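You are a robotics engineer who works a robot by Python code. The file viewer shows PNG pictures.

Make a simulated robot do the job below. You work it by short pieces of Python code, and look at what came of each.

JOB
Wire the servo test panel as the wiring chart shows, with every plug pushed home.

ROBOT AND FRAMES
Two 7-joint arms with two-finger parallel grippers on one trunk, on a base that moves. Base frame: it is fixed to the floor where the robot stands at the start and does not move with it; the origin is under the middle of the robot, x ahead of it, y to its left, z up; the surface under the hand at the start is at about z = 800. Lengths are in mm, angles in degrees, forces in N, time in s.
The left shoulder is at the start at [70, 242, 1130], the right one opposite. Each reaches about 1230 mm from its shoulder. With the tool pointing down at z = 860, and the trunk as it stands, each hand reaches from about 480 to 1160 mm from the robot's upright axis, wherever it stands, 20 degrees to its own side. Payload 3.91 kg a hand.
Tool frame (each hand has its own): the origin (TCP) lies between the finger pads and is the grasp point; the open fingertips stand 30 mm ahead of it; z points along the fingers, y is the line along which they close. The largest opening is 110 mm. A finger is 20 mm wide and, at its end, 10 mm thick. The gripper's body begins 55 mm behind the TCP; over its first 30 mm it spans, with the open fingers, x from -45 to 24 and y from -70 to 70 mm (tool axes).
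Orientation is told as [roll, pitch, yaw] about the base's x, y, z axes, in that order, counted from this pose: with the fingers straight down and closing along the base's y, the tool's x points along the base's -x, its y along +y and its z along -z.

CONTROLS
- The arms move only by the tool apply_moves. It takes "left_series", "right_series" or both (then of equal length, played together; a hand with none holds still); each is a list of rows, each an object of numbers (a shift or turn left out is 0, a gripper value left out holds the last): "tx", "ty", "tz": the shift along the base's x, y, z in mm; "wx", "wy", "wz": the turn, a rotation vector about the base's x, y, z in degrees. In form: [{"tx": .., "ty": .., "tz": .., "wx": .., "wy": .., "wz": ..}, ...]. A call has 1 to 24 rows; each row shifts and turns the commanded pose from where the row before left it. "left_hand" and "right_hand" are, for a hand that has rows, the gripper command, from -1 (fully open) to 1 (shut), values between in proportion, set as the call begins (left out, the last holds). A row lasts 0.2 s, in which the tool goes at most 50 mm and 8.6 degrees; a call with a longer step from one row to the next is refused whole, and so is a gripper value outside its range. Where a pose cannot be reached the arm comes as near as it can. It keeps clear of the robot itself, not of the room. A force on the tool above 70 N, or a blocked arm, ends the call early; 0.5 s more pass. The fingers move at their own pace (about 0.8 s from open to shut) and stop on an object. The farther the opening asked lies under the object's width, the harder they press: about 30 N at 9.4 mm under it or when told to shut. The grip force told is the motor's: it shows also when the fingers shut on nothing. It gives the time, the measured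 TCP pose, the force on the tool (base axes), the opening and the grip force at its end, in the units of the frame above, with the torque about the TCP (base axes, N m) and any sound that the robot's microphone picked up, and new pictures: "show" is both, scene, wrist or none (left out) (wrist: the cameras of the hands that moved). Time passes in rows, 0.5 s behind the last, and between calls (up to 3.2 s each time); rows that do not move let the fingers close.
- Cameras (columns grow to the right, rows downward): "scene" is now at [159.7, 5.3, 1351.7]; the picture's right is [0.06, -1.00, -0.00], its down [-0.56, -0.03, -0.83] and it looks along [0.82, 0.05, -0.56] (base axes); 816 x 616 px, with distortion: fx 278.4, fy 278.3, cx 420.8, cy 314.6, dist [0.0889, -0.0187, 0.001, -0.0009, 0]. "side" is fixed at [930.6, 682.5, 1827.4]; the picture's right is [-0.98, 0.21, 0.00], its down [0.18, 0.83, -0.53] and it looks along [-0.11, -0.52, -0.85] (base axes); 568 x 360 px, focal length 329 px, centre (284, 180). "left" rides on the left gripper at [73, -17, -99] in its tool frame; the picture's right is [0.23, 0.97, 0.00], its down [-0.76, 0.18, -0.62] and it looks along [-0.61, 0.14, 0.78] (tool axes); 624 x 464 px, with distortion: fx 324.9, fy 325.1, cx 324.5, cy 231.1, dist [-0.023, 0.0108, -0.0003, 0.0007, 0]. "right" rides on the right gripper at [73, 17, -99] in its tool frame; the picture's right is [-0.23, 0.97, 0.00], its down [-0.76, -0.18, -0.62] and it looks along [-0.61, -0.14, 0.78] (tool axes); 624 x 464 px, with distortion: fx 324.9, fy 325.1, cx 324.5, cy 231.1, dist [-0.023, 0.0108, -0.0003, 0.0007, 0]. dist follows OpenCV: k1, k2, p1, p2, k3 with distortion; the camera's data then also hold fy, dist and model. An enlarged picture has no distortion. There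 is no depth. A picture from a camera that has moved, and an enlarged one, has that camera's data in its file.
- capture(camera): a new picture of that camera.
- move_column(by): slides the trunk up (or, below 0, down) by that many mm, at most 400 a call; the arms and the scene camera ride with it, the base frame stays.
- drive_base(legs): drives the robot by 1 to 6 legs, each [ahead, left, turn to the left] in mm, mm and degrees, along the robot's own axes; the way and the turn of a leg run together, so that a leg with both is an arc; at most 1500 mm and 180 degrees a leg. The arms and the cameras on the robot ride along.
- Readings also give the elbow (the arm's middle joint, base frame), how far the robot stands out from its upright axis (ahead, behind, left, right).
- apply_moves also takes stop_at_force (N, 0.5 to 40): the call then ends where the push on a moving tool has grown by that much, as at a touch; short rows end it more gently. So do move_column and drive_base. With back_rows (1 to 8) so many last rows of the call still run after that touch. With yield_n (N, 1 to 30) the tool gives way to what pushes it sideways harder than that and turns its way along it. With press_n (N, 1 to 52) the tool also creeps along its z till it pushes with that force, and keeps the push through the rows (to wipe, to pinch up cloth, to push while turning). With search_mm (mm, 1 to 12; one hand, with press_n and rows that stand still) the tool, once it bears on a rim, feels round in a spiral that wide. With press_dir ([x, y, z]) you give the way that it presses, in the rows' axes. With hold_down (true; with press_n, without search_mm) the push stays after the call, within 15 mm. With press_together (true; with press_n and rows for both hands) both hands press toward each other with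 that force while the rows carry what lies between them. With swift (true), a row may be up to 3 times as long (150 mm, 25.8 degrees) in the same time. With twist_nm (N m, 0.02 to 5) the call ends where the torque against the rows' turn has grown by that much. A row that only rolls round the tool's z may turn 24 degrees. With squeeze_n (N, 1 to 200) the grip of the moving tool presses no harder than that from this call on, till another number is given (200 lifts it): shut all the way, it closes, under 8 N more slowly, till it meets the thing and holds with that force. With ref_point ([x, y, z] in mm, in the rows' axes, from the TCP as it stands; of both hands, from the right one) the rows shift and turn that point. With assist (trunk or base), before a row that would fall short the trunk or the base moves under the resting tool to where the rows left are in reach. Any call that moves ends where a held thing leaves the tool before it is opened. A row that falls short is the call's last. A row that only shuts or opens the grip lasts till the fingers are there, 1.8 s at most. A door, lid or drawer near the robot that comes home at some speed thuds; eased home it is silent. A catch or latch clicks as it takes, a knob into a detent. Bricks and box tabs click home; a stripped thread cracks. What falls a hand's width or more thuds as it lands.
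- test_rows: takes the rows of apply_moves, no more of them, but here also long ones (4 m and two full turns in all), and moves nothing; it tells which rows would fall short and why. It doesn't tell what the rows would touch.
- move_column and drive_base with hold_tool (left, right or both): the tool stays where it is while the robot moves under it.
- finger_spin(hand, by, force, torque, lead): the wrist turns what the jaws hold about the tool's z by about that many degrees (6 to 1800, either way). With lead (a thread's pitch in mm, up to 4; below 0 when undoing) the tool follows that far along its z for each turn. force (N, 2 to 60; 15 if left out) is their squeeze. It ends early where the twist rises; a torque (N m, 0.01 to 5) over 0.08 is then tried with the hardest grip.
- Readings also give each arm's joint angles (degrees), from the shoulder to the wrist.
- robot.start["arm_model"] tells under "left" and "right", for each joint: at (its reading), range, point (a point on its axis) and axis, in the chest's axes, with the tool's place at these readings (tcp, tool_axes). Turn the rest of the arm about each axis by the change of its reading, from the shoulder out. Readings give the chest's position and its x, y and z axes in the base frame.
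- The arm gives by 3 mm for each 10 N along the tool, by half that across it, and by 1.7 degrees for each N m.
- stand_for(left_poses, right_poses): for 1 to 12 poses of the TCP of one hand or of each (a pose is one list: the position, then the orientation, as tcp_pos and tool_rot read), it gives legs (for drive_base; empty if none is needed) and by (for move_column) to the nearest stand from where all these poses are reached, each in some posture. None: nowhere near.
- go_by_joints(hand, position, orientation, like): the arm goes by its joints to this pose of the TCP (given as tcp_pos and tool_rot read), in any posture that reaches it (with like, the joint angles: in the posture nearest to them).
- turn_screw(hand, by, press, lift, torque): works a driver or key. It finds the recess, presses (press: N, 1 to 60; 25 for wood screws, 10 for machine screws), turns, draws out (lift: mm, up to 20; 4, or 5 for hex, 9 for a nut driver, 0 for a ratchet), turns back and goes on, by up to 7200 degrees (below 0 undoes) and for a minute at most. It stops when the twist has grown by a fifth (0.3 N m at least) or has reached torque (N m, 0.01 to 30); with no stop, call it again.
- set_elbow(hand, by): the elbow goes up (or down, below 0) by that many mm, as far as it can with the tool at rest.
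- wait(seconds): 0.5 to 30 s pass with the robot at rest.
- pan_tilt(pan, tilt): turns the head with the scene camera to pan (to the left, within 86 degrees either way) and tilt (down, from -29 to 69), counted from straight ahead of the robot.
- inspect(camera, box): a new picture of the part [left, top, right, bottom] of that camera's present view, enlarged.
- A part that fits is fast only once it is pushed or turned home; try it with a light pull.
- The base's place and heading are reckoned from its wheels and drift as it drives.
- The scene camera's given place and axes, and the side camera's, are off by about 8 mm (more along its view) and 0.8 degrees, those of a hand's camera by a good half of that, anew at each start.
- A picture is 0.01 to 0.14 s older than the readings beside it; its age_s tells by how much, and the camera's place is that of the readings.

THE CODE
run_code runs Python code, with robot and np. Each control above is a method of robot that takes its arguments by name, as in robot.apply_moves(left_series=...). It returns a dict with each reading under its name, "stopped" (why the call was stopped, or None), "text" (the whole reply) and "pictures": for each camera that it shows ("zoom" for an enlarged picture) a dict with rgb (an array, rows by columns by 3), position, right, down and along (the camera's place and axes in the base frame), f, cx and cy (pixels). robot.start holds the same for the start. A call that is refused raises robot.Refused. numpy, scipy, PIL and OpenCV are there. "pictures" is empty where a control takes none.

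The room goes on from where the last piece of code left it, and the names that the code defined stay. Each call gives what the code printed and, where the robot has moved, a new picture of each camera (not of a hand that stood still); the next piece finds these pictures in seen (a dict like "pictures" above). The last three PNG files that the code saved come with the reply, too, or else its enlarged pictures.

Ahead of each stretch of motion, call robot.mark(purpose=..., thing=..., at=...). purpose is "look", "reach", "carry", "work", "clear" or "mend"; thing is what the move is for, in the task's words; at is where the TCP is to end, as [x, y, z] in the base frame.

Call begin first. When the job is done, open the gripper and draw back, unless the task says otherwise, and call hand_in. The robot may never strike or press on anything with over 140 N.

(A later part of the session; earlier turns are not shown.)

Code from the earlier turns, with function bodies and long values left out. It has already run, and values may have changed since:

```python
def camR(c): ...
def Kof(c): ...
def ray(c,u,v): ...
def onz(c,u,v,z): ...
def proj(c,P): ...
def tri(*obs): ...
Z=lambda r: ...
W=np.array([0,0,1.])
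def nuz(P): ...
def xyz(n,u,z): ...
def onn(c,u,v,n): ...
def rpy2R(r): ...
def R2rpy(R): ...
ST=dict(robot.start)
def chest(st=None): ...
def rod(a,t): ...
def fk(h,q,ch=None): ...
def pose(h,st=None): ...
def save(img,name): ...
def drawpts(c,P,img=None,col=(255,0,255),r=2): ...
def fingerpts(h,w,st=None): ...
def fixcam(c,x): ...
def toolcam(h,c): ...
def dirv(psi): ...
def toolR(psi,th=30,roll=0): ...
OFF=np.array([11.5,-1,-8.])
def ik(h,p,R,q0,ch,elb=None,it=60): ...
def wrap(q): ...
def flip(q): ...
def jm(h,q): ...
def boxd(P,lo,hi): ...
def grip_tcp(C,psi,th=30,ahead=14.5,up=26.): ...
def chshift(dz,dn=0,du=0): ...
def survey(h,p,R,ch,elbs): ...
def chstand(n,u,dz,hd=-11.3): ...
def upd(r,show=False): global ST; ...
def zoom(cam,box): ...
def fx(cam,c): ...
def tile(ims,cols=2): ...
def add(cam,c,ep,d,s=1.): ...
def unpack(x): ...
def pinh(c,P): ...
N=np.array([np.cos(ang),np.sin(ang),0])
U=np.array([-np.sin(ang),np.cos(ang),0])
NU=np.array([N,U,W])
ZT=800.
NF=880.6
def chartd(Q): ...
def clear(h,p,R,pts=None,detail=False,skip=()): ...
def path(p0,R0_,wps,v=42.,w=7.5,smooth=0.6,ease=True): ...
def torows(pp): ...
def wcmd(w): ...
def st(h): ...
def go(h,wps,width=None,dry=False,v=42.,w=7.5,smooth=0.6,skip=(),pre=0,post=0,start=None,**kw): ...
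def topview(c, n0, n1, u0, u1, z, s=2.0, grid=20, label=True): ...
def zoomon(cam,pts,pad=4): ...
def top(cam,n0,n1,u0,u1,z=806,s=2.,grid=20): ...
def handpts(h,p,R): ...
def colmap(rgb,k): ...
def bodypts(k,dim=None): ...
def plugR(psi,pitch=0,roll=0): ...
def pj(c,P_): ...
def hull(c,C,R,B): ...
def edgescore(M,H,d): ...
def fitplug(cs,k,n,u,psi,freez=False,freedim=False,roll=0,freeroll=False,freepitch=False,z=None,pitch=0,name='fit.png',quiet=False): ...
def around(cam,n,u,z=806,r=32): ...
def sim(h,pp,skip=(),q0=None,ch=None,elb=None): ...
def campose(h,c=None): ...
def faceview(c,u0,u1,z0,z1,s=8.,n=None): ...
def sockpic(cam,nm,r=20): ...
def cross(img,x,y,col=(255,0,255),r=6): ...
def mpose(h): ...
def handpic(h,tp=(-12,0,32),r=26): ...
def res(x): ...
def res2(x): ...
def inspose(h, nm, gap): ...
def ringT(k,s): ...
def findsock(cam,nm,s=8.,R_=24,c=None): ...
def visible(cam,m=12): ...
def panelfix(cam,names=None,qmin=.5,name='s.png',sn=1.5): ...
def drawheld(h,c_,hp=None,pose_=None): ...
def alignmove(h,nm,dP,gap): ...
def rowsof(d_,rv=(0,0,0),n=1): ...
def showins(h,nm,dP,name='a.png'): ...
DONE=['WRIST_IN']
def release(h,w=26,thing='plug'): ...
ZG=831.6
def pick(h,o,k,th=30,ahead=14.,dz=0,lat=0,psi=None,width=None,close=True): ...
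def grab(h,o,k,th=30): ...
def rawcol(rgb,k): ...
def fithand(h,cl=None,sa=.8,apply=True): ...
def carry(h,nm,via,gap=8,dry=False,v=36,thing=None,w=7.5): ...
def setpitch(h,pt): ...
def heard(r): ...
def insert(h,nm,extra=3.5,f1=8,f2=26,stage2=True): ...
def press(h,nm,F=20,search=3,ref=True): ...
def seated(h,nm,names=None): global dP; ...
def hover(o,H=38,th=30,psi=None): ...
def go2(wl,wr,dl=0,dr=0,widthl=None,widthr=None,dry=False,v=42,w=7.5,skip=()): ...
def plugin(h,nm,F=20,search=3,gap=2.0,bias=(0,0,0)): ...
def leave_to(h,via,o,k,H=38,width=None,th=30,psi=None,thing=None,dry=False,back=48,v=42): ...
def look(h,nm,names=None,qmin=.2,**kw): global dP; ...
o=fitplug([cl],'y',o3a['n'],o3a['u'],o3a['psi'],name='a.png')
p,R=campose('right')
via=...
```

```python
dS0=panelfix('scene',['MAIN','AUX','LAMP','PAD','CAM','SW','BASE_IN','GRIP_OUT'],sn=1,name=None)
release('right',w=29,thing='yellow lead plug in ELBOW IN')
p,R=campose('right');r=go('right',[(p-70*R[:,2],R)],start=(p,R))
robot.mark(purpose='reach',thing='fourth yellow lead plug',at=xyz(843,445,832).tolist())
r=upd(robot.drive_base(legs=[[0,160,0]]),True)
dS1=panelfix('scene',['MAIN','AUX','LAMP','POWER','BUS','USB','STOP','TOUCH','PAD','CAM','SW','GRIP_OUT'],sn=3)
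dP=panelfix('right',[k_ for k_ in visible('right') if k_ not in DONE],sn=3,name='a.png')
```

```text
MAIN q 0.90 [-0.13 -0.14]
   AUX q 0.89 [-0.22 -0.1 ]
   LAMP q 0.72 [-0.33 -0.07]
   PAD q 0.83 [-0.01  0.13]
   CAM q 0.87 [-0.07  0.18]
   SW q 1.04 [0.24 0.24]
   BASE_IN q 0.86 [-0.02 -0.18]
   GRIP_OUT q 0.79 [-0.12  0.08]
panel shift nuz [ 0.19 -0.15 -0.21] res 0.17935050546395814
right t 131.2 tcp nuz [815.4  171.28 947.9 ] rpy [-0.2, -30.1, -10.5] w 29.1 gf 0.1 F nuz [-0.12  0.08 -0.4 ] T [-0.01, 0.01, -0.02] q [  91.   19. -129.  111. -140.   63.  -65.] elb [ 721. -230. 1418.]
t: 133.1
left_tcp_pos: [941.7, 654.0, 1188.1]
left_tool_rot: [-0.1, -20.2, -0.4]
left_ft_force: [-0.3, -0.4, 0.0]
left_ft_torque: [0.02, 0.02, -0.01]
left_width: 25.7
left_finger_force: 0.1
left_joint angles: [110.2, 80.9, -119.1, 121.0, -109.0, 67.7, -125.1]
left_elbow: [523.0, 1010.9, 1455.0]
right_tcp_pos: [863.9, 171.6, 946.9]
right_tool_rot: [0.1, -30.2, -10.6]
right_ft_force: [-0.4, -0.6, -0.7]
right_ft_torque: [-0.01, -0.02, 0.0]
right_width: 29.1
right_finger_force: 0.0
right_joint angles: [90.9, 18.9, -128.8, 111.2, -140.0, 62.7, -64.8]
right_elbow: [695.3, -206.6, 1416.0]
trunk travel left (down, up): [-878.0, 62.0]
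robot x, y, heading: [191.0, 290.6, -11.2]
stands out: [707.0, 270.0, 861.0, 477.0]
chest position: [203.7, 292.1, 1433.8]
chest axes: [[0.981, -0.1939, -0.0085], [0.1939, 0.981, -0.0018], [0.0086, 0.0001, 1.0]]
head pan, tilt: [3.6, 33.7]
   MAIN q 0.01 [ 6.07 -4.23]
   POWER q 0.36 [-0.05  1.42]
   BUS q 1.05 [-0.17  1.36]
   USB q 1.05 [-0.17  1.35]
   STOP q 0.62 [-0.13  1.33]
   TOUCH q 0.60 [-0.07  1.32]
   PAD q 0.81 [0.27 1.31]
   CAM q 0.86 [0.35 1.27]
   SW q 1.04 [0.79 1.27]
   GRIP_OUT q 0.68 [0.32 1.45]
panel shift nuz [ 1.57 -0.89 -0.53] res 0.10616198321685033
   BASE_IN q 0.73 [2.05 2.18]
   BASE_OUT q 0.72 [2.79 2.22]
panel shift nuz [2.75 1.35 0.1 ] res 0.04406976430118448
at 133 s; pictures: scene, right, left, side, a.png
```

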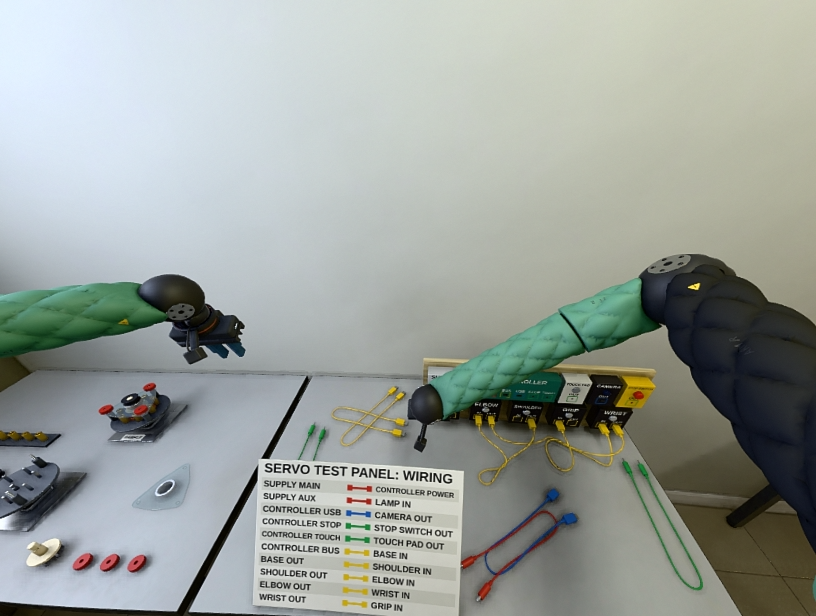

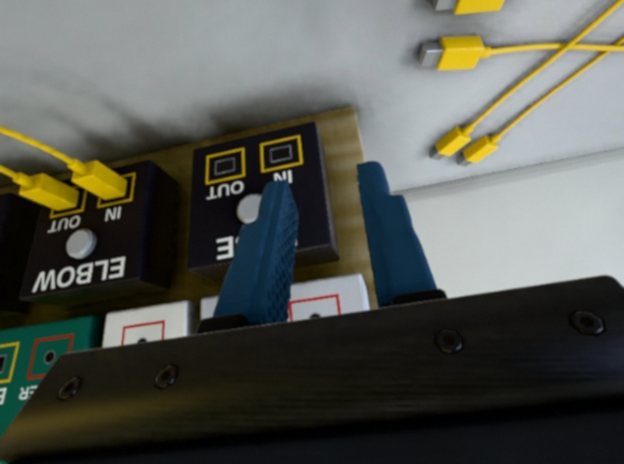

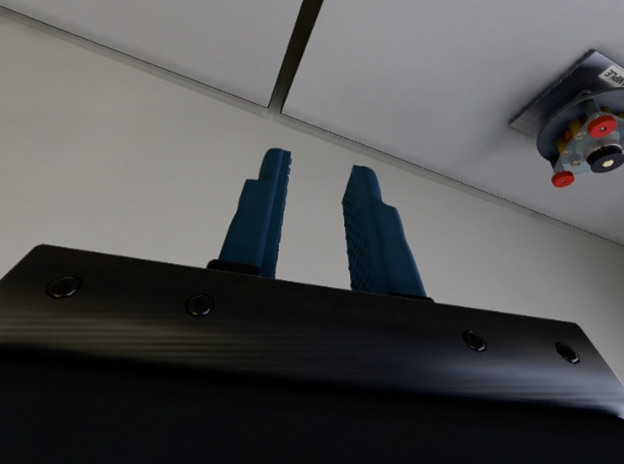

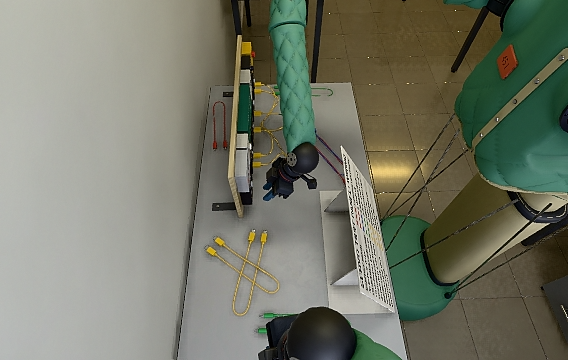

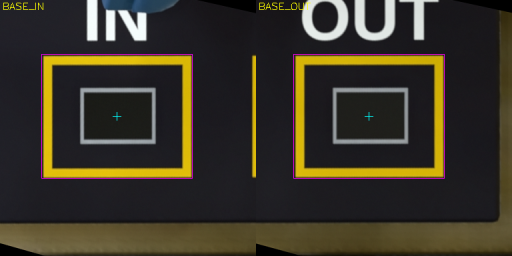

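```python
DP0=np.array([.9,.3,1.])
o5b=fitplug([around('scene',842,431)],'y',842,431,-100,name=None)
ph,Rh=hover(o5b,36)
wp=[(xyz(812,400,945),toolR(-45)),(ph+W*35,Rh),(ph,Rh)]
_=go('right',wp,dry=True)
robot.mark(purpose='reach',thing='fourth yellow lead plug',at=(ph-W*36).tolist())
r=go('right',wp,start=campose('right'))
o=fitplug([around('right',o5b['n'],o5b['u'],r=26)],'y',o5b['n'],o5b['u'],o5b['psi'],name='a.png')
```

```text
plug y n,u,psi,z [ 843.   429.3 -100.1  806.5] dim [27.  16.6 13. ] roll,pitch [0. 0.] score 0.55
16 rows {'q': [70.0, 1.0, -108.0, 72.0, -106.0, 97.0, -3.0], 'elbow': [710.0, 101.0, 1242.0], 'clear': {'chart': (61, 'fore', 0), 'panel': (43, 'fore', 15)}, 'jm': (16, 6, 13), 'err': 0.0} | every row is in reach
right t 136.6 tcp nuz [844.43 445.53 869.7 ] rpy [-0.3, -30.5, -110.6] w 29.1 gf 0.1 F nuz [ 0.31 -0.04 -0.8 ] T [0.02, -0.01, 0.02] q [  71.    1. -108.   72. -106.   97.   -3.] elb [ 710.  102. 1242.]
plug y n,u,psi,z [ 844.9  431.3 -100.   806.5] dim [27.  16.6 13. ] roll,pitch [0. 0.] score 0.45
at 137 s; pictures: scene, right, side, a.png
```

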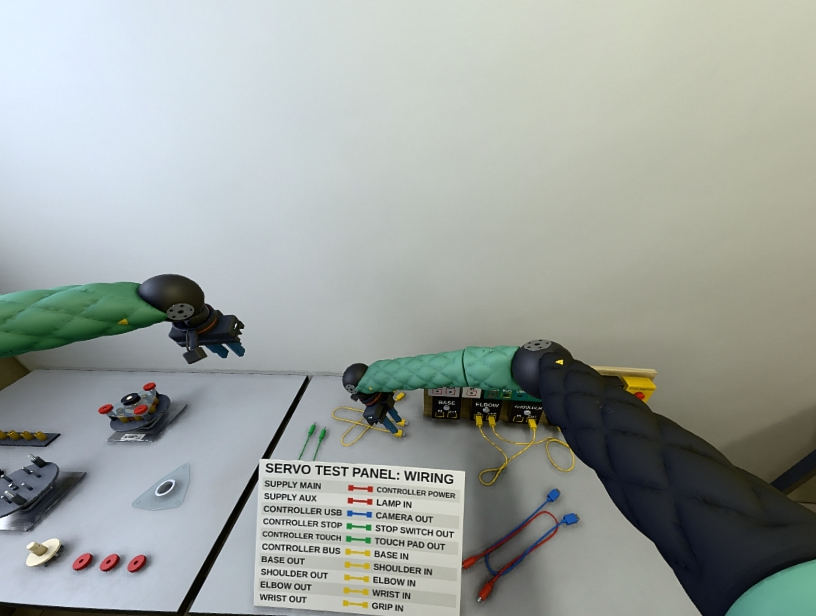

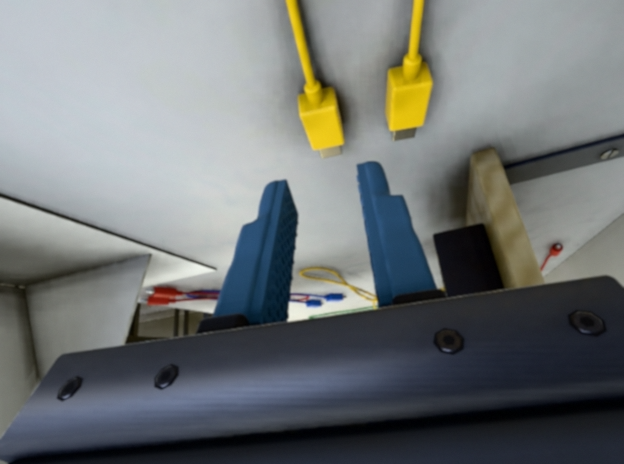

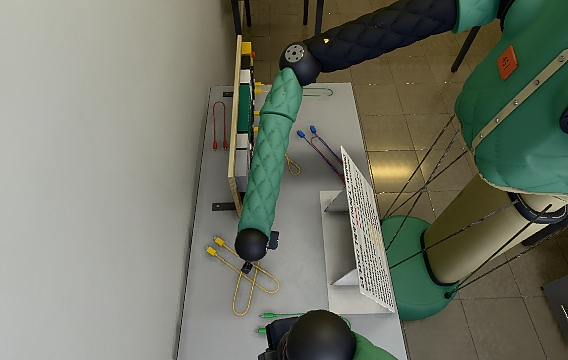

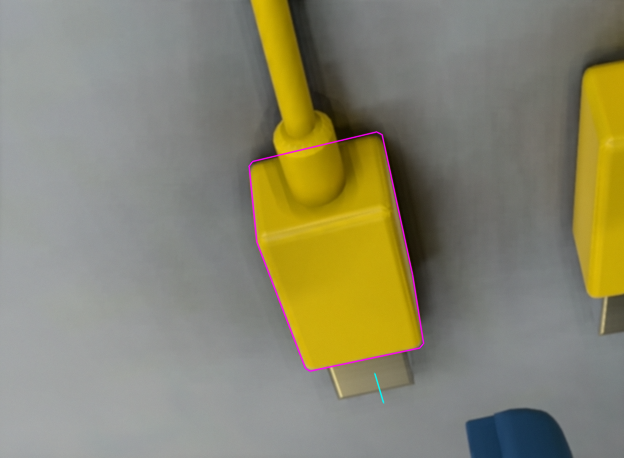

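```python
pick('right',o,'y',ahead=15.5,dz=-.8)
p,R=campose('right')
via=[(p+xyz(-8,-15,20),R),(xyz(795,370,865),toolR(-80)),(xyz(785,275,880),toolR(-20))]
_=carry('right','BASE_OUT',via,dry=True)
if 14<ST['right_width']<18:
    r=carry('right','BASE_OUT',via)
    d_,rv=look('right','BASE_OUT')
```

```text
right t 137.6 tcp nuz [846.64 446.25 831.  ] rpy [0.1, -29.9, -111.2] w 29.0 gf 0.1 F nuz [-1.44 -0.47  1.4 ] T [-0.02, 0.11, 0.02] q [  68.   -0. -109.   68. -107.   94.   -4.] elb [ 699.  113. 1222.]
right t 138.2 tcp nuz [846.95 446.21 831.  ] rpy [0.0, -30.0, -111.1] w 15.9 gf 29.8 F nuz [-0.26 -0.25  2.5 ] T [-0.01, -0.01, 0.0] q [  68.   -0. -109.   67. -107.   94.   -5.] elb [ 699.  113. 1222.]
in hand (ahead, side, up) [ 15.97   0.   -23.9 ]
16 rows {'q': [90.0, 23.0, -136.0, 109.0, -147.0, 55.0, -62.0], 'elbow': [710.0, -102.0, 1406.0], 'clear': {'chart': (27, 'fore', 11), 'panel': (34, 'fore', 0), 'table': (68, 'cam', 0)}, 'jm': (11, 3, 14), 'err': 0.0} | every row is in reach
right t 141.8 tcp nuz [830.05 256.44 883.2 ] rpy [0.1, -29.9, -10.6] w 15.9 gf 29.8 F nuz [ 0.36 -0.85  0.  ] T [0.01, -0.01, 0.0] q [  85.   26. -130.  108. -147.   58.  -68.] elb [ 697. -136. 1365.]
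held fit ahead,side,up,pitch [ 16.16   0.12 -24.51  -0.24] score 0.29 (at grip [ 15.97   0.   -23.9 ] )
   BASE_IN q 0.70 [0.64 0.69]
   BASE_OUT q 0.29 [1.33 0.56]
panel shift [ 1.41  1.09 -0.01]
align by [ 7.03 -0.78  0.07] [-0.03 -0.43 -0.11]
at 142 s; pictures: scene, right, side, s.png, a.png
```

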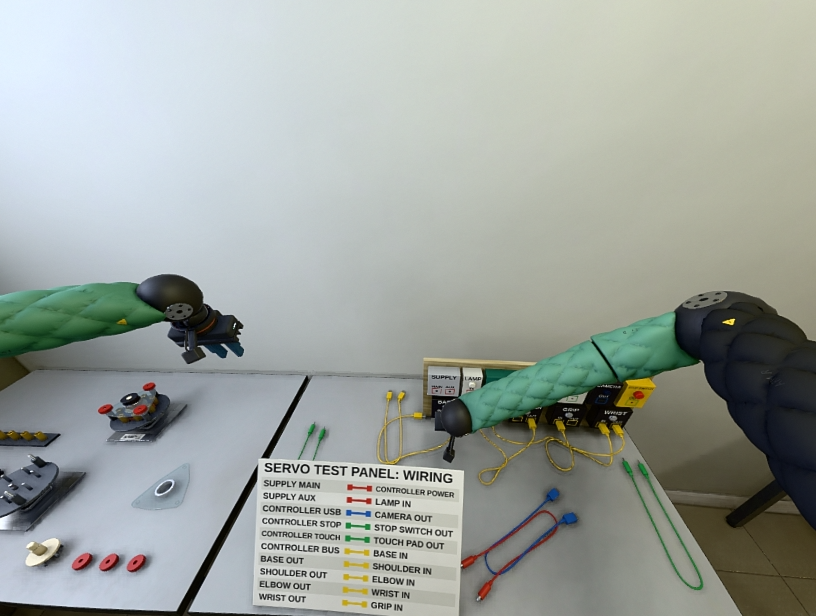

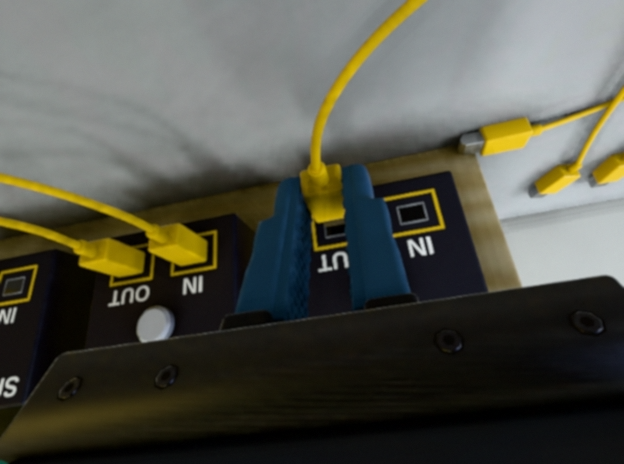

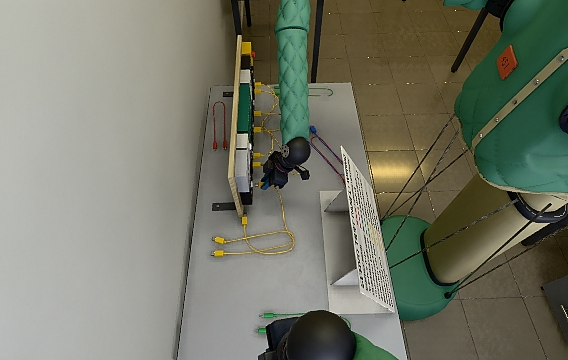

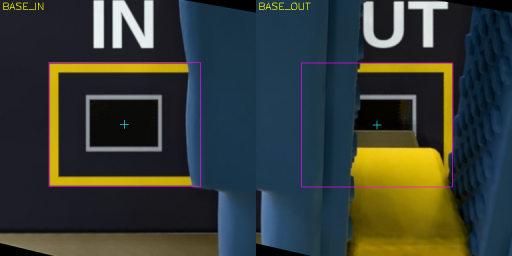

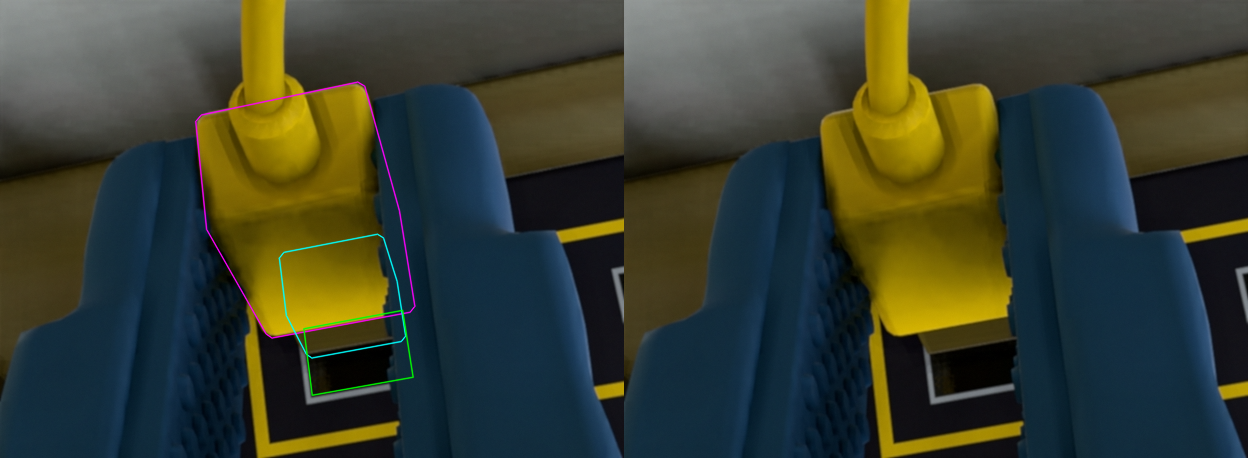

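```python
r=plugin('right','BASE_OUT')
seated('right','BASE_OUT',['BASE_IN'])
save(top('scene',740,1060,300,620,806,3),'b.png')
save(top('side',740,1060,300,620,806,2.5),'a.png')
```

```text
align by [ 7.03 -0.78  0.07] [-0.03 -0.43 -0.11]
STOPPED stopped in row 3 (right hand): it sank and bears again, or is held from two sides; the commanded pose is now the measured one
right t 147.7 tcp nuz [851.68 256.12 884.7 ] rpy [0.0, -29.3, -10.4] w 15.9 gf 30.2 F nuz [-1.84  0.57  2.4 ] T [0.0, 0.01, 0.03] q [  86.   26. -129.  106. -145.   57.  -71.] elb [ 700. -136. 1370.]
heard snap went [6.87 0.27 0.6 ] dt 5.1
body front rel. socket [-1.58  0.06  1.71]
   BASE_IN q 0.87 [0.74 1.51]
panel shift nuz [0.06 0.75 1.48] res 0.0023645912867493735
held fit ahead,side,up,pitch [ 16.15   0.11 -24.42  -0.  ] score 0.31 (at grip [ 15.97   0.   -23.9 ] )
seated: body front rel. socket [-0.23  0.39  0.36] axis [ 1.    0.01 -0.01]
at 148 s; pictures: scene, right, side, b.png, a.png
```

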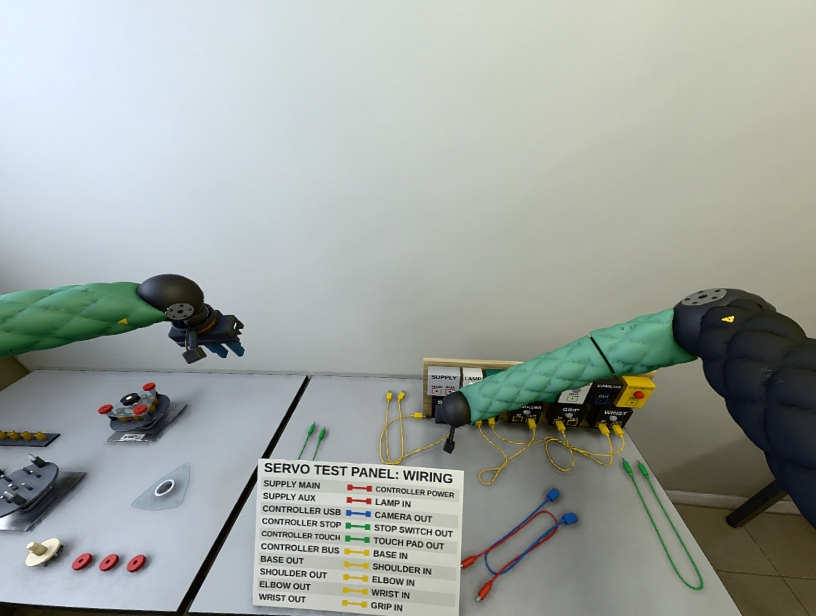

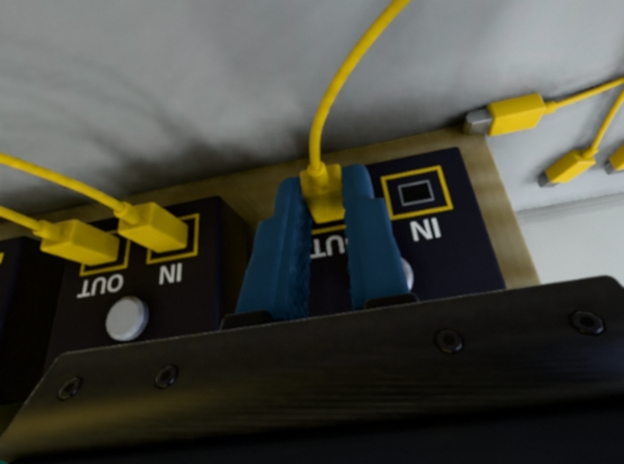

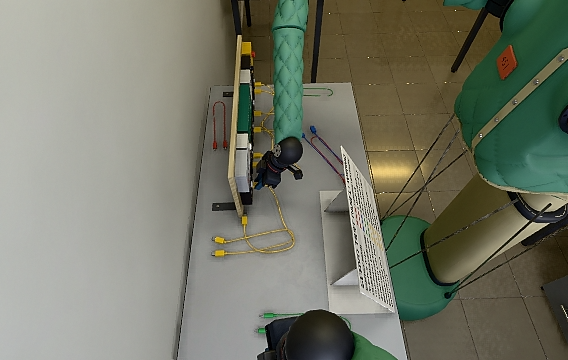

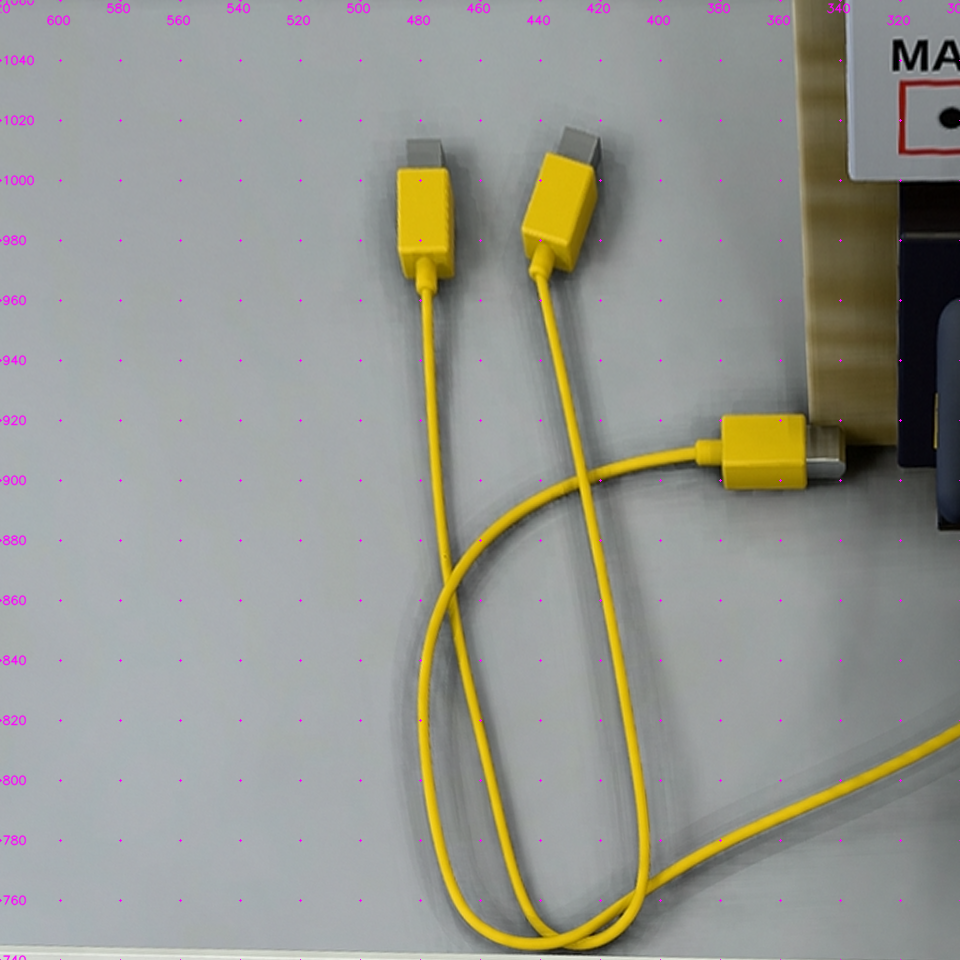

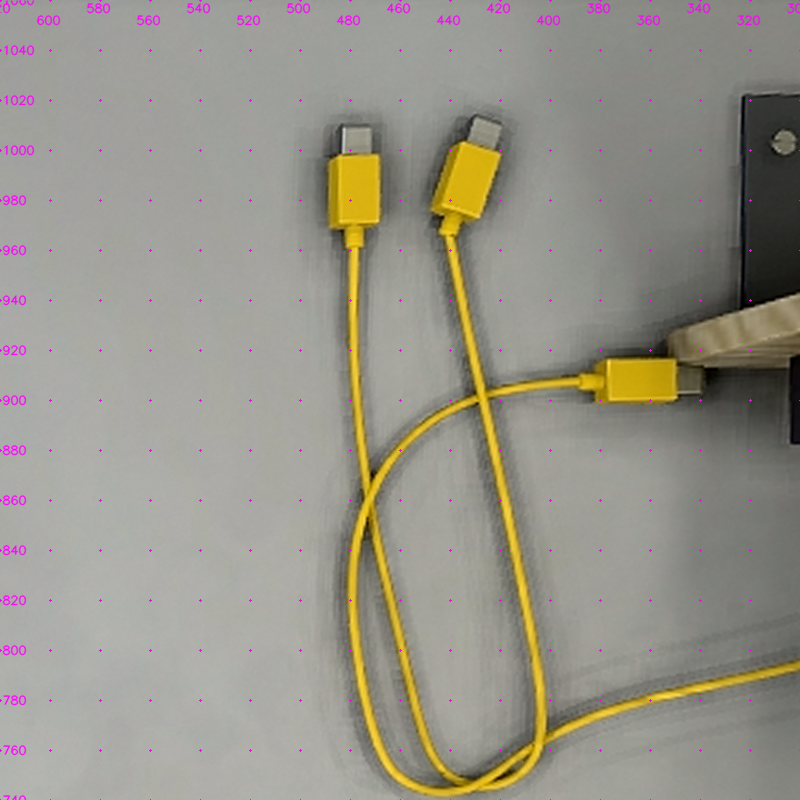

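```python
def clear(h,p,R,pts=None,detail=False,skip=()):
    P_,r=handpts(h,p,R);nm=['hand']*(len(r)-3)+['cam','neck','ball']
    if pts is not None:
        pts=pts+OFF/2
        for a_,b_,rr,k_ in ((pts[3],pts[5],48,'fore'),(pts[1],pts[3],65,'upper')):
            t=np.linspace(0,1,26)[:,None];P_=np.vstack([P_,a_+t*(b_-a_)]);r=np.r_[r,[rr]*26];nm+=[k_]*26
    Q=P_@NU.T
    D={'chart':chartd(Q),'panel':np.minimum(boxd(Q,np.array([918,-301,0]),np.array([934,352,1057])),boxd(Q,np.array([NF-2,-290,830]),np.array([920,340,1046]))),'wall':1108-Q[:,0],'table':boxd(Q,np.array([445,-310,760]),np.array([1090,2000,ZT]))}
    out={k_:(round(float((v-r).min())),nm[int((v-r).argmin())]) for k_,v in D.items() if k_ not in skip}
    if pts is not None and 'panel' in D: out['panel/arm']=(round(float((D['panel']-r)[-54:].min())),'arm')
    return out if detail else min((v[0],k_,v[1]) for k_,v in out.items())
o5a=fitplug([around('scene',908,365)],'y',908,365,-90,name='a.png')
pg=hover(o5a,0)[0];Rh=toolR(o5a['psi']);ph=pg-42*Rh[:,2]
p,R=campose('right')
wp=[(p-50*R[:,2],R),(xyz(815,370,975),toolR(-35)),(xyz(880,415,940),toolR(-85)),(ph,Rh)]
_=go('right',wp+[(pg,Rh)],dry=True)
print([(int(o_[0]),o_[2],clear('right',pg,Rh,ik('right',pg,Rh,ST['right_joint angles'],chest(),o_[0])[2],True)['panel/arm']) for o_ in survey('right',pg,Rh,chest(),[1200,1240,1280,1320])])
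save(zoomon('side',[xyz(750,256,1050),xyz(700,-130,1380),xyz(800,256,1050),xyz(650,256,1050)],15)['rgb'],'b.png')
```

```text
plug y n,u,psi,z [908.8 364.9 -89.7 806.5] dim [27.  16.6 13. ] roll,pitch [0. 0.] score 0.57
17 rows {'q': [70.0, 5.0, -109.0, 68.0, -113.0, 92.0, -18.0], 'elbow': [708.0, 70.0, 1232.0], 'clear': {'panel': (-8, 'fore', 16), 'table': (58, 'cam', 16), 'panel/arm': (-8, 'arm', 16)}, 'jm': (17, 6, 12), 'err': 0.0} | every row is in reach
[(1200, 19, (-9, 'arm')), (1240, 24, (-7, 'arm')), (1280, 25, (0, 'arm')), (1320, 18, (12, 'arm'))]
at 148 s; pictures: scene, side, a.png, b.png
```

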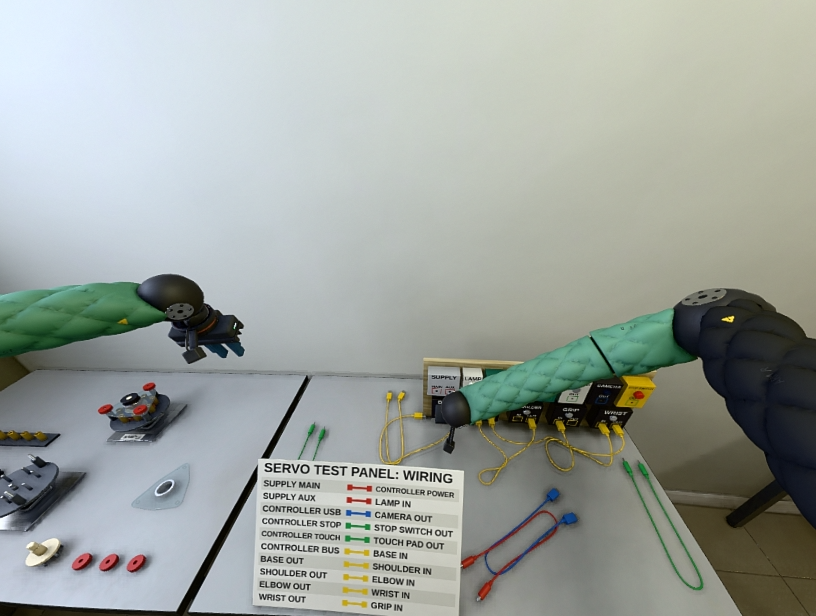

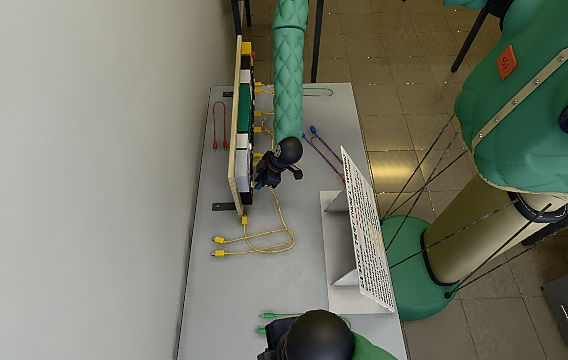

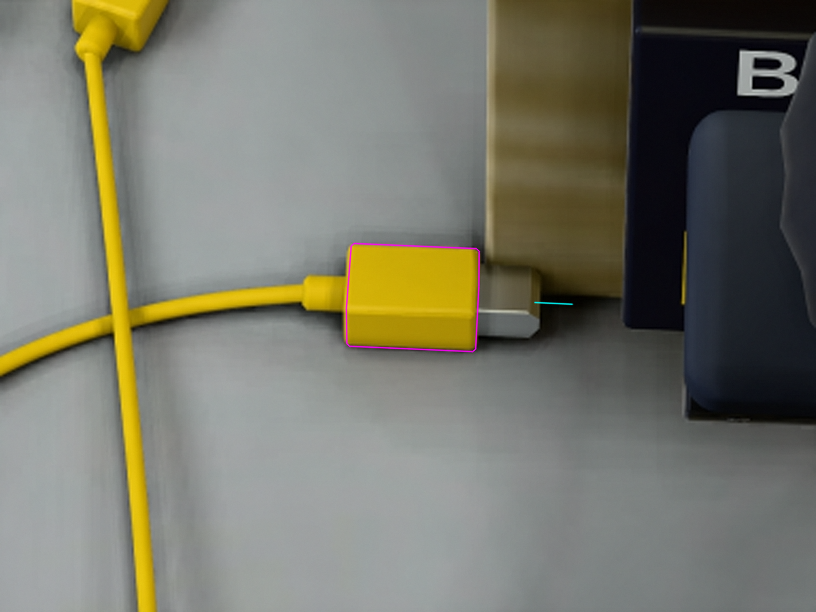

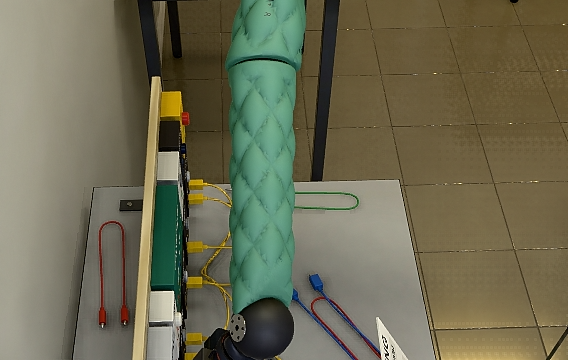

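```python
ph=pg-55*Rh[:,2]
wp=[(p-50*R[:,2],R),(xyz(815,370,975),toolR(-35)),(xyz(880,418,945),toolR(-85)),(ph,Rh)]
_=go('right',wp,dry=True)
release('right',w=28,thing='yellow lead plug in BASE OUT')
robot.mark(purpose='reach',thing='fourth yellow lead second plug',at=pg.tolist())
r=go('right',wp,start=campose('right'))
r=upd(robot.set_elbow(hand='right',by=float(1375-ST['right_elbow'][2])));st('right')
o=fitplug([around('right',909,365,r=30)],'y',909,365,-90,name='a.png')
_=go('right',[(pg,Rh)],dry=True,v=15)
```

```text
16 rows {'q': [72.0, 3.0, -108.0, 70.0, -111.0, 95.0, -17.0], 'elbow': [717.0, 80.0, 1255.0], 'clear': {'panel': (22, 'hand', 0), 'panel/arm': (30, 'arm', 15)}, 'jm': (17, 6, 12), 'err': 0.0} | every row is in reach
right t 152.2 tcp nuz [910.73 409.94 880.7 ] rpy [-0.1, -30.5, -100.6] w 27.8 gf 0.1 F nuz [-0.59 -0.11 -0.5 ] T [0.02, -0.02, 0.05] q [  72.    3. -108.   69. -111.   95.  -18.] elb [ 717.   84. 1257.]
right t 153.7 tcp nuz [910.59 409.61 880.4 ] rpy [-0.1, -30.5, -100.5] w 27.8 gf 0.1 F nuz [-0.14 -0.33 -0.2 ] T [-0.03, -0.02, 0.0] q [  87.   -6. -135.   69.  -84.   76.  -15.] elb [ 736.  157. 1382.]
plug y n,u,psi,z [913.4 365.7 -88.9 806.5] dim [27.  16.6 13. ] roll,pitch [0. 0.] score 0.38
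6 rows {'q': [84.0, -5.0, -137.0, 69.0, -86.0, 73.0, -15.0], 'elbow': [737.0, 152.0, 1353.0], 'clear': {'panel': (17, 'hand', 5), 'table': (58, 'cam', 5), 'panel/arm': (22, 'arm', 5)}, 'jm': (10, 3, 4), 'err': 0.0} | every row is in reach
at 154 s; pictures: scene, right, side, a.png
```

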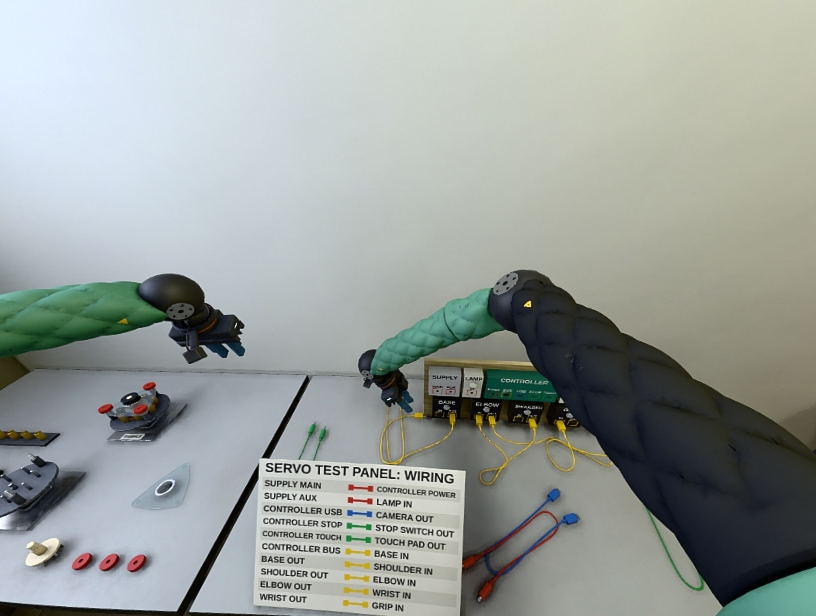

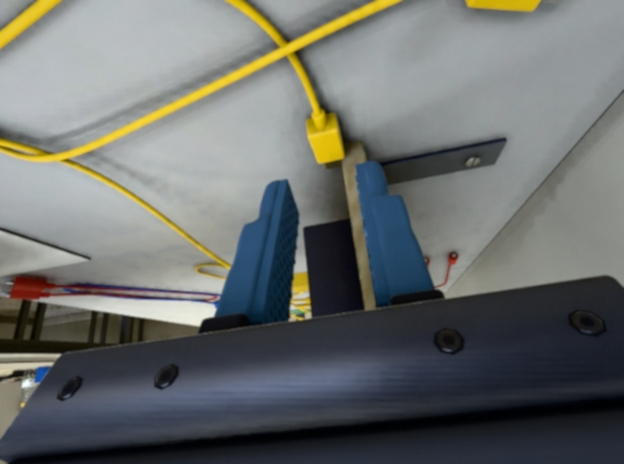

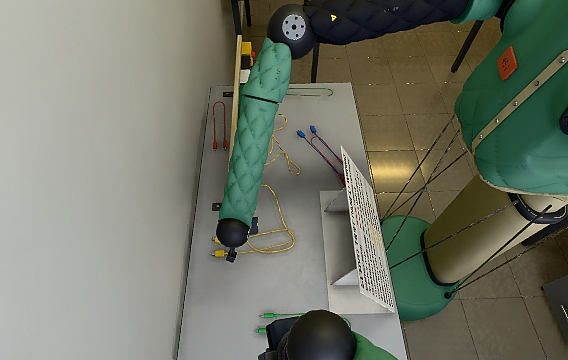

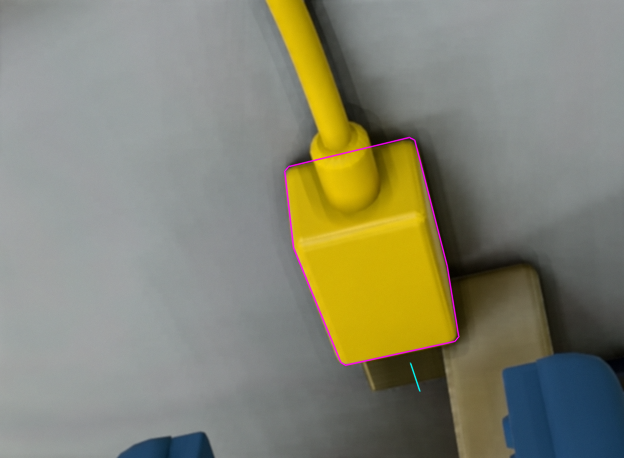

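```python
Rh=toolR(o['psi']);pg=o['C']-dirv(o['psi'])*15.8-N*1.0;pg[2]=ZG
r=go('right',[(pg,Rh)],v=15,start=campose('right'))
if not r['stopped']:
    grab('right',o,'y')
    p,R=campose('right')
    via=[(p+xyz(-8,2,14),R),(xyz(810,380,852),toolR(-92)),(xyz(775,300,905),toolR(-85)),(xyz(765,130,930),toolR(-45)),(xyz(785,52,912),toolR(-5))]
    _=carry('right','SH_IN',via,dry=True,v=32)
```

```text
right t 155.1 tcp nuz [907.66 381.29 830.3 ] rpy [0.2, -30.0, -99.8] w 27.7 gf 0.1 F nuz [0.29 1.17 2.6 ] T [0.0, 0.02, -0.01] q [  79.   -1. -128.   68.  -97.   80.  -16.] elb [ 727.  114. 1310.]
right t 155.7 tcp nuz [907.83 380.91 830.3 ] rpy [0.0, -30.1, -99.7] w 16.4 gf 29.7 F nuz [-0.76  0.26  3.5 ] T [-0.01, 0.06, 0.0] q [  79.   -1. -128.   67.  -96.   80.  -16.] elb [ 728.  115. 1316.]
in hand (ahead, side, up) [ 15.49   0.   -23.54]
21 rows {'q': [102.0, 30.0, -159.0, 111.0, -162.0, 39.0, -49.0], 'elbow': [674.0, -175.0, 1501.0], 'clear': {'chart': (58, 'fore', 11), 'panel': (17, 'fore', 0), 'table': (65, 'cam', 0), 'panel/arm': (17, 'arm', 0)}, 'jm': (-12, 3, 18), 'err': 0.0} | every row is in reach
at 156 s; pictures: scene, right, side
```

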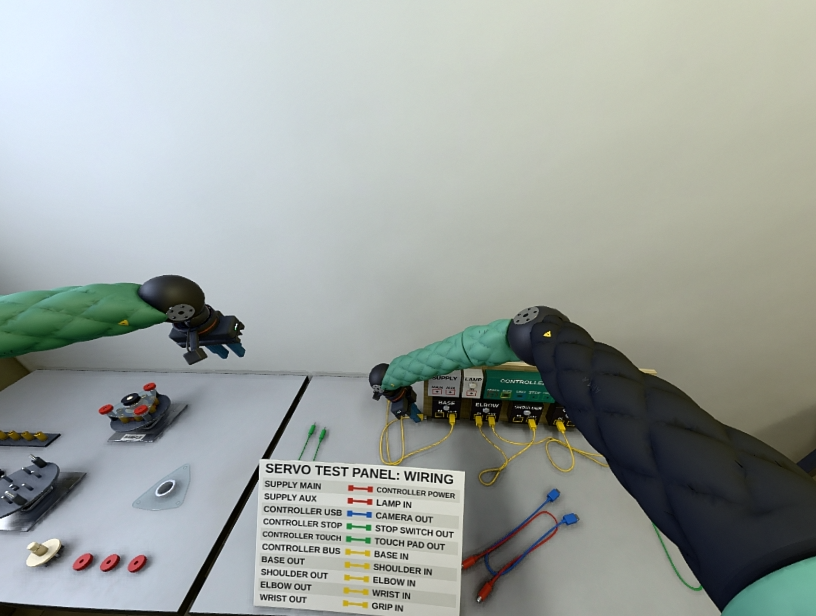

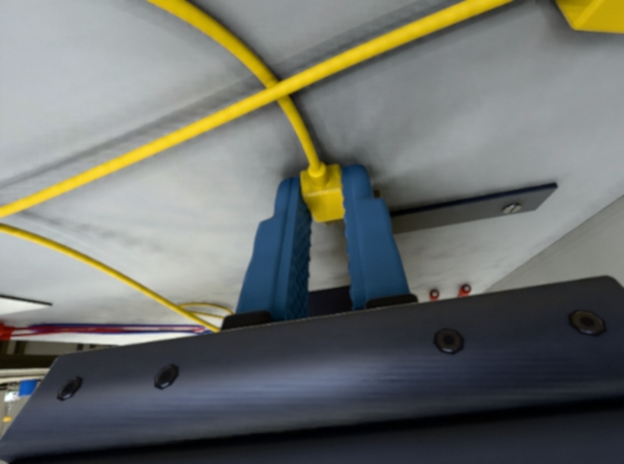

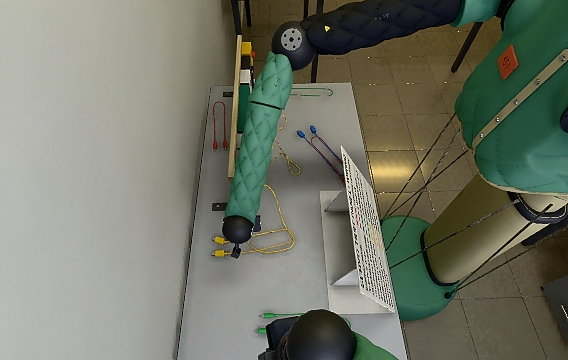

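```python
r=carry('right','SH_IN',via,v=32)
d_,rv=look('right','SH_IN')
```

```text
right t 161.1 tcp nuz [833.74  44.79 881.5 ] rpy [0.4, -30.0, -10.8] w 16.3 gf 30.1 F nuz [-0.29 -0.06  0.4 ] T [-0.01, -0.01, -0.02] q [  79.   51. -122.  111. -152.   50.  -88.] elb [ 552. -325. 1344.]
held fit ahead,side,up,pitch [ 15.71   0.23 -24.38  -0.89] score 0.29 (at grip [ 15.49   0.   -23.54] )
   SH_IN q 0.29 [-0.37  0.92]
   GRIP_OUT q 0.57 [-0.14  1.14]
panel shift [ 0.5  -0.43  0.73]
align by [4.51 0.38 0.24] [-0.31 -1.01 -0.08]
at 161 s; pictures: scene, right, side, s.png, a.png
```

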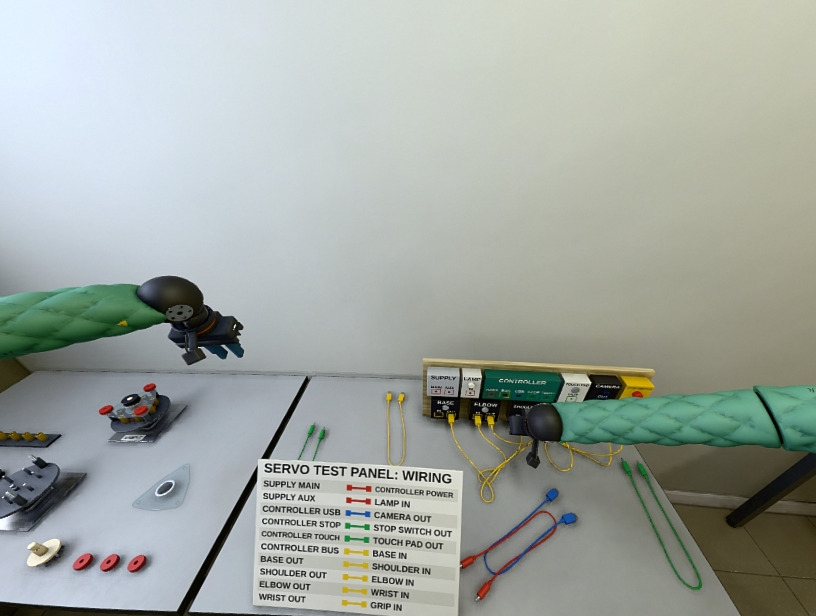

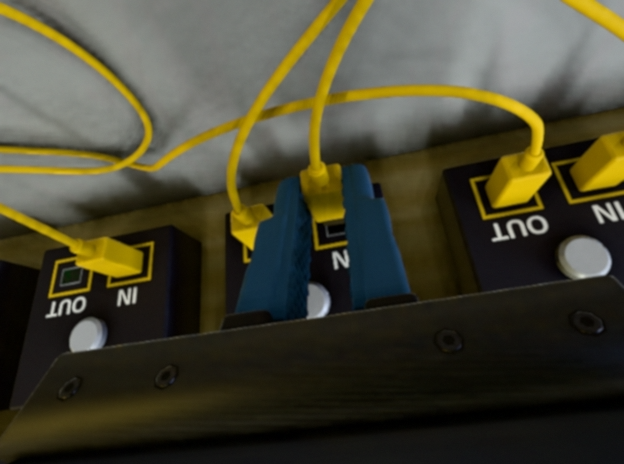

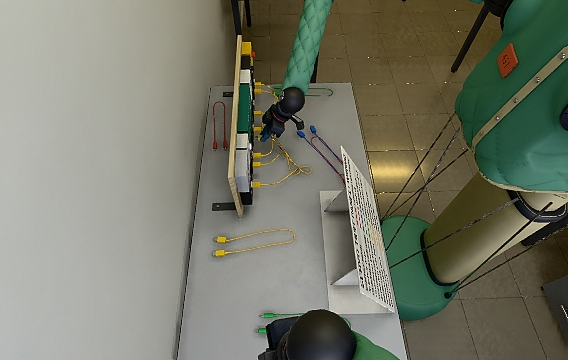

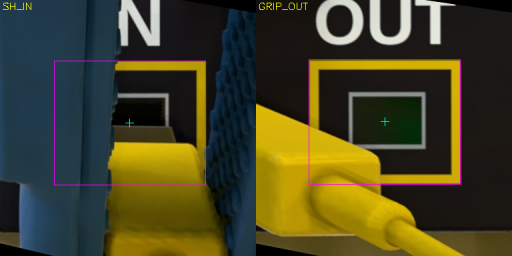

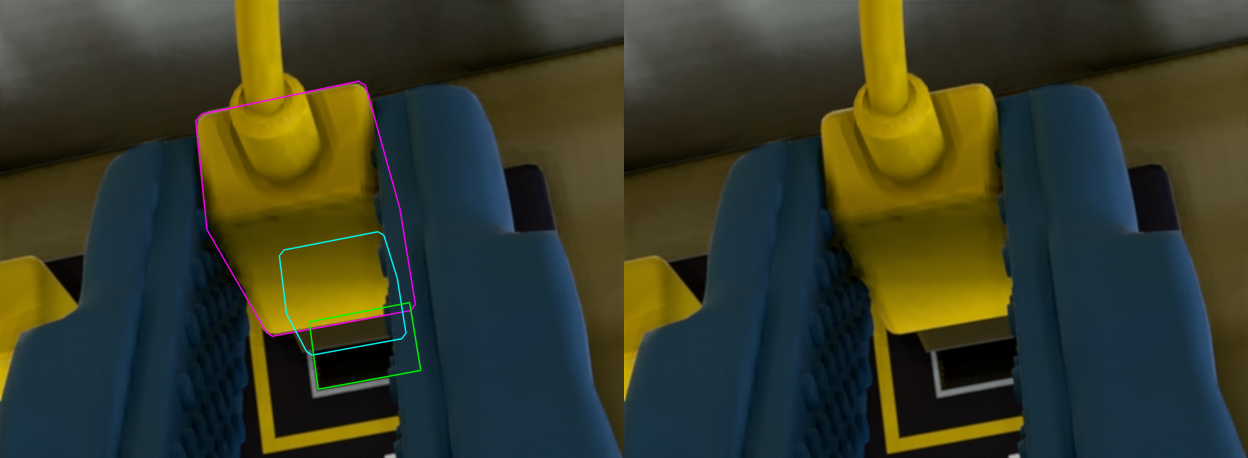

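```python
r=plugin('right','SH_IN')
seated('right','SH_IN',['GRIP_OUT'])
o4a=fitplug([around('scene',988,432)],'y',988,432,-8,name=None)
o4b=fitplug([around('scene',984,478)],'y',984,478,0,name=None)
p,R=campose('right');PARK_R=(xyz(700,-230,1080),toolR(-20,25))
wr=[(p-55*R[:,2],R),(xyz(770,0,1010),toolR(-5,28)),PARK_R]
ph,Rh=hover(o4a,38);wl=[(xyz(930,520,1050),toolR(0,28)),(ph+W*40,Rh),(ph,Rh)]
go2(wl,wr,dry=True)
_=go('left',wl+[(ph-W*38,Rh),(ph+xyz(-20,0,20),Rh),(xyz(800,400,890),toolR(-15)),(inspose('right','BASE_IN',40)[0],toolR(0)),(inspose('right','BASE_IN',0)[0],toolR(0))],dry=True)
```

```text
align by [4.51 0.38 0.24] [-0.31 -1.01 -0.08]
STOPPED stopped in row 3 (right hand): it sank and bears again, or is held from two sides; the commanded pose is now the measured one
right t 167.0 tcp nuz [850.65  45.72 884.7 ] rpy [-0.1, -29.4, -10.6] w 16.3 gf 30.2 F nuz [-3.53 -1.27  1.5 ] T [-0.06, 0.1, -0.06] q [  80.   50. -122.  109. -149.   50.  -90.] elb [ 563. -317. 1348.]
heard snap went [ 6.63 -0.08  1.1 ] dt 5.0
body front rel. socket [-1.54  2.07  0.32]
   GRIP_OUT q 0.52 [2.94 1.06]
panel shift nuz [0.33 2.5  0.89] res 0.006527442780523529
held fit ahead,side,up,pitch [ 15.69   0.19 -24.25   0.53] score 0.31 (at grip [ 15.49   0.   -23.54] )
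seated: body front rel. socket [-1.38 -0.9   0.63] axis [ 1.    0.   -0.01]
plug y n,u,psi,z [982.1 431.5  -8.3 806.5] dim [27.  16.6 13. ] roll,pitch [0. 0.] score 0.64
plug y n,u,psi,z [983.3 477.4   4.3 806.5] dim [27.  16.6 13. ] roll,pitch [0. 0.] score 0.61
15 rows
 L {'q': [79.0, 31.0, -119.0, 93.0, -140.0, 47.0, -97.0], 'elbow': [677.0, 816.0, 1325.0], 'clear': {'panel': (26, 'hand', 13), 'panel/arm': (56, 'arm', 13)}, 'jm': (23, 4, 0), 'err': 0.0} 
 R {'q': [100.0, 92.0, -122.0, 127.0, -128.0, 61.0, -113.0], 'elbow': [213.0, -460.0, 1418.0], 'clear': {'panel': (22, 'hand', 0), 'panel/arm': (62, 'arm', 0)}, 'jm': (15, 4, 7), 'err': 0.0} 
 every row is in reach
25 rows {'q': [74.0, 23.0, -114.0, 102.0, -145.0, 68.0, -79.0], 'elbow': [696.0, 740.0, 1276.0], 'clear': {'chart': (49, 'fore', 20), 'panel': (15, 'hand', 17), 'panel/arm': (56, 'arm', 14)}, 'jm': (13, 5, 20), 'err': 0.0} | every row is in reach
at 167 s; pictures: scene, right, side, 632_zoom.png, 635_zoom.png, 637_zoom.png
```

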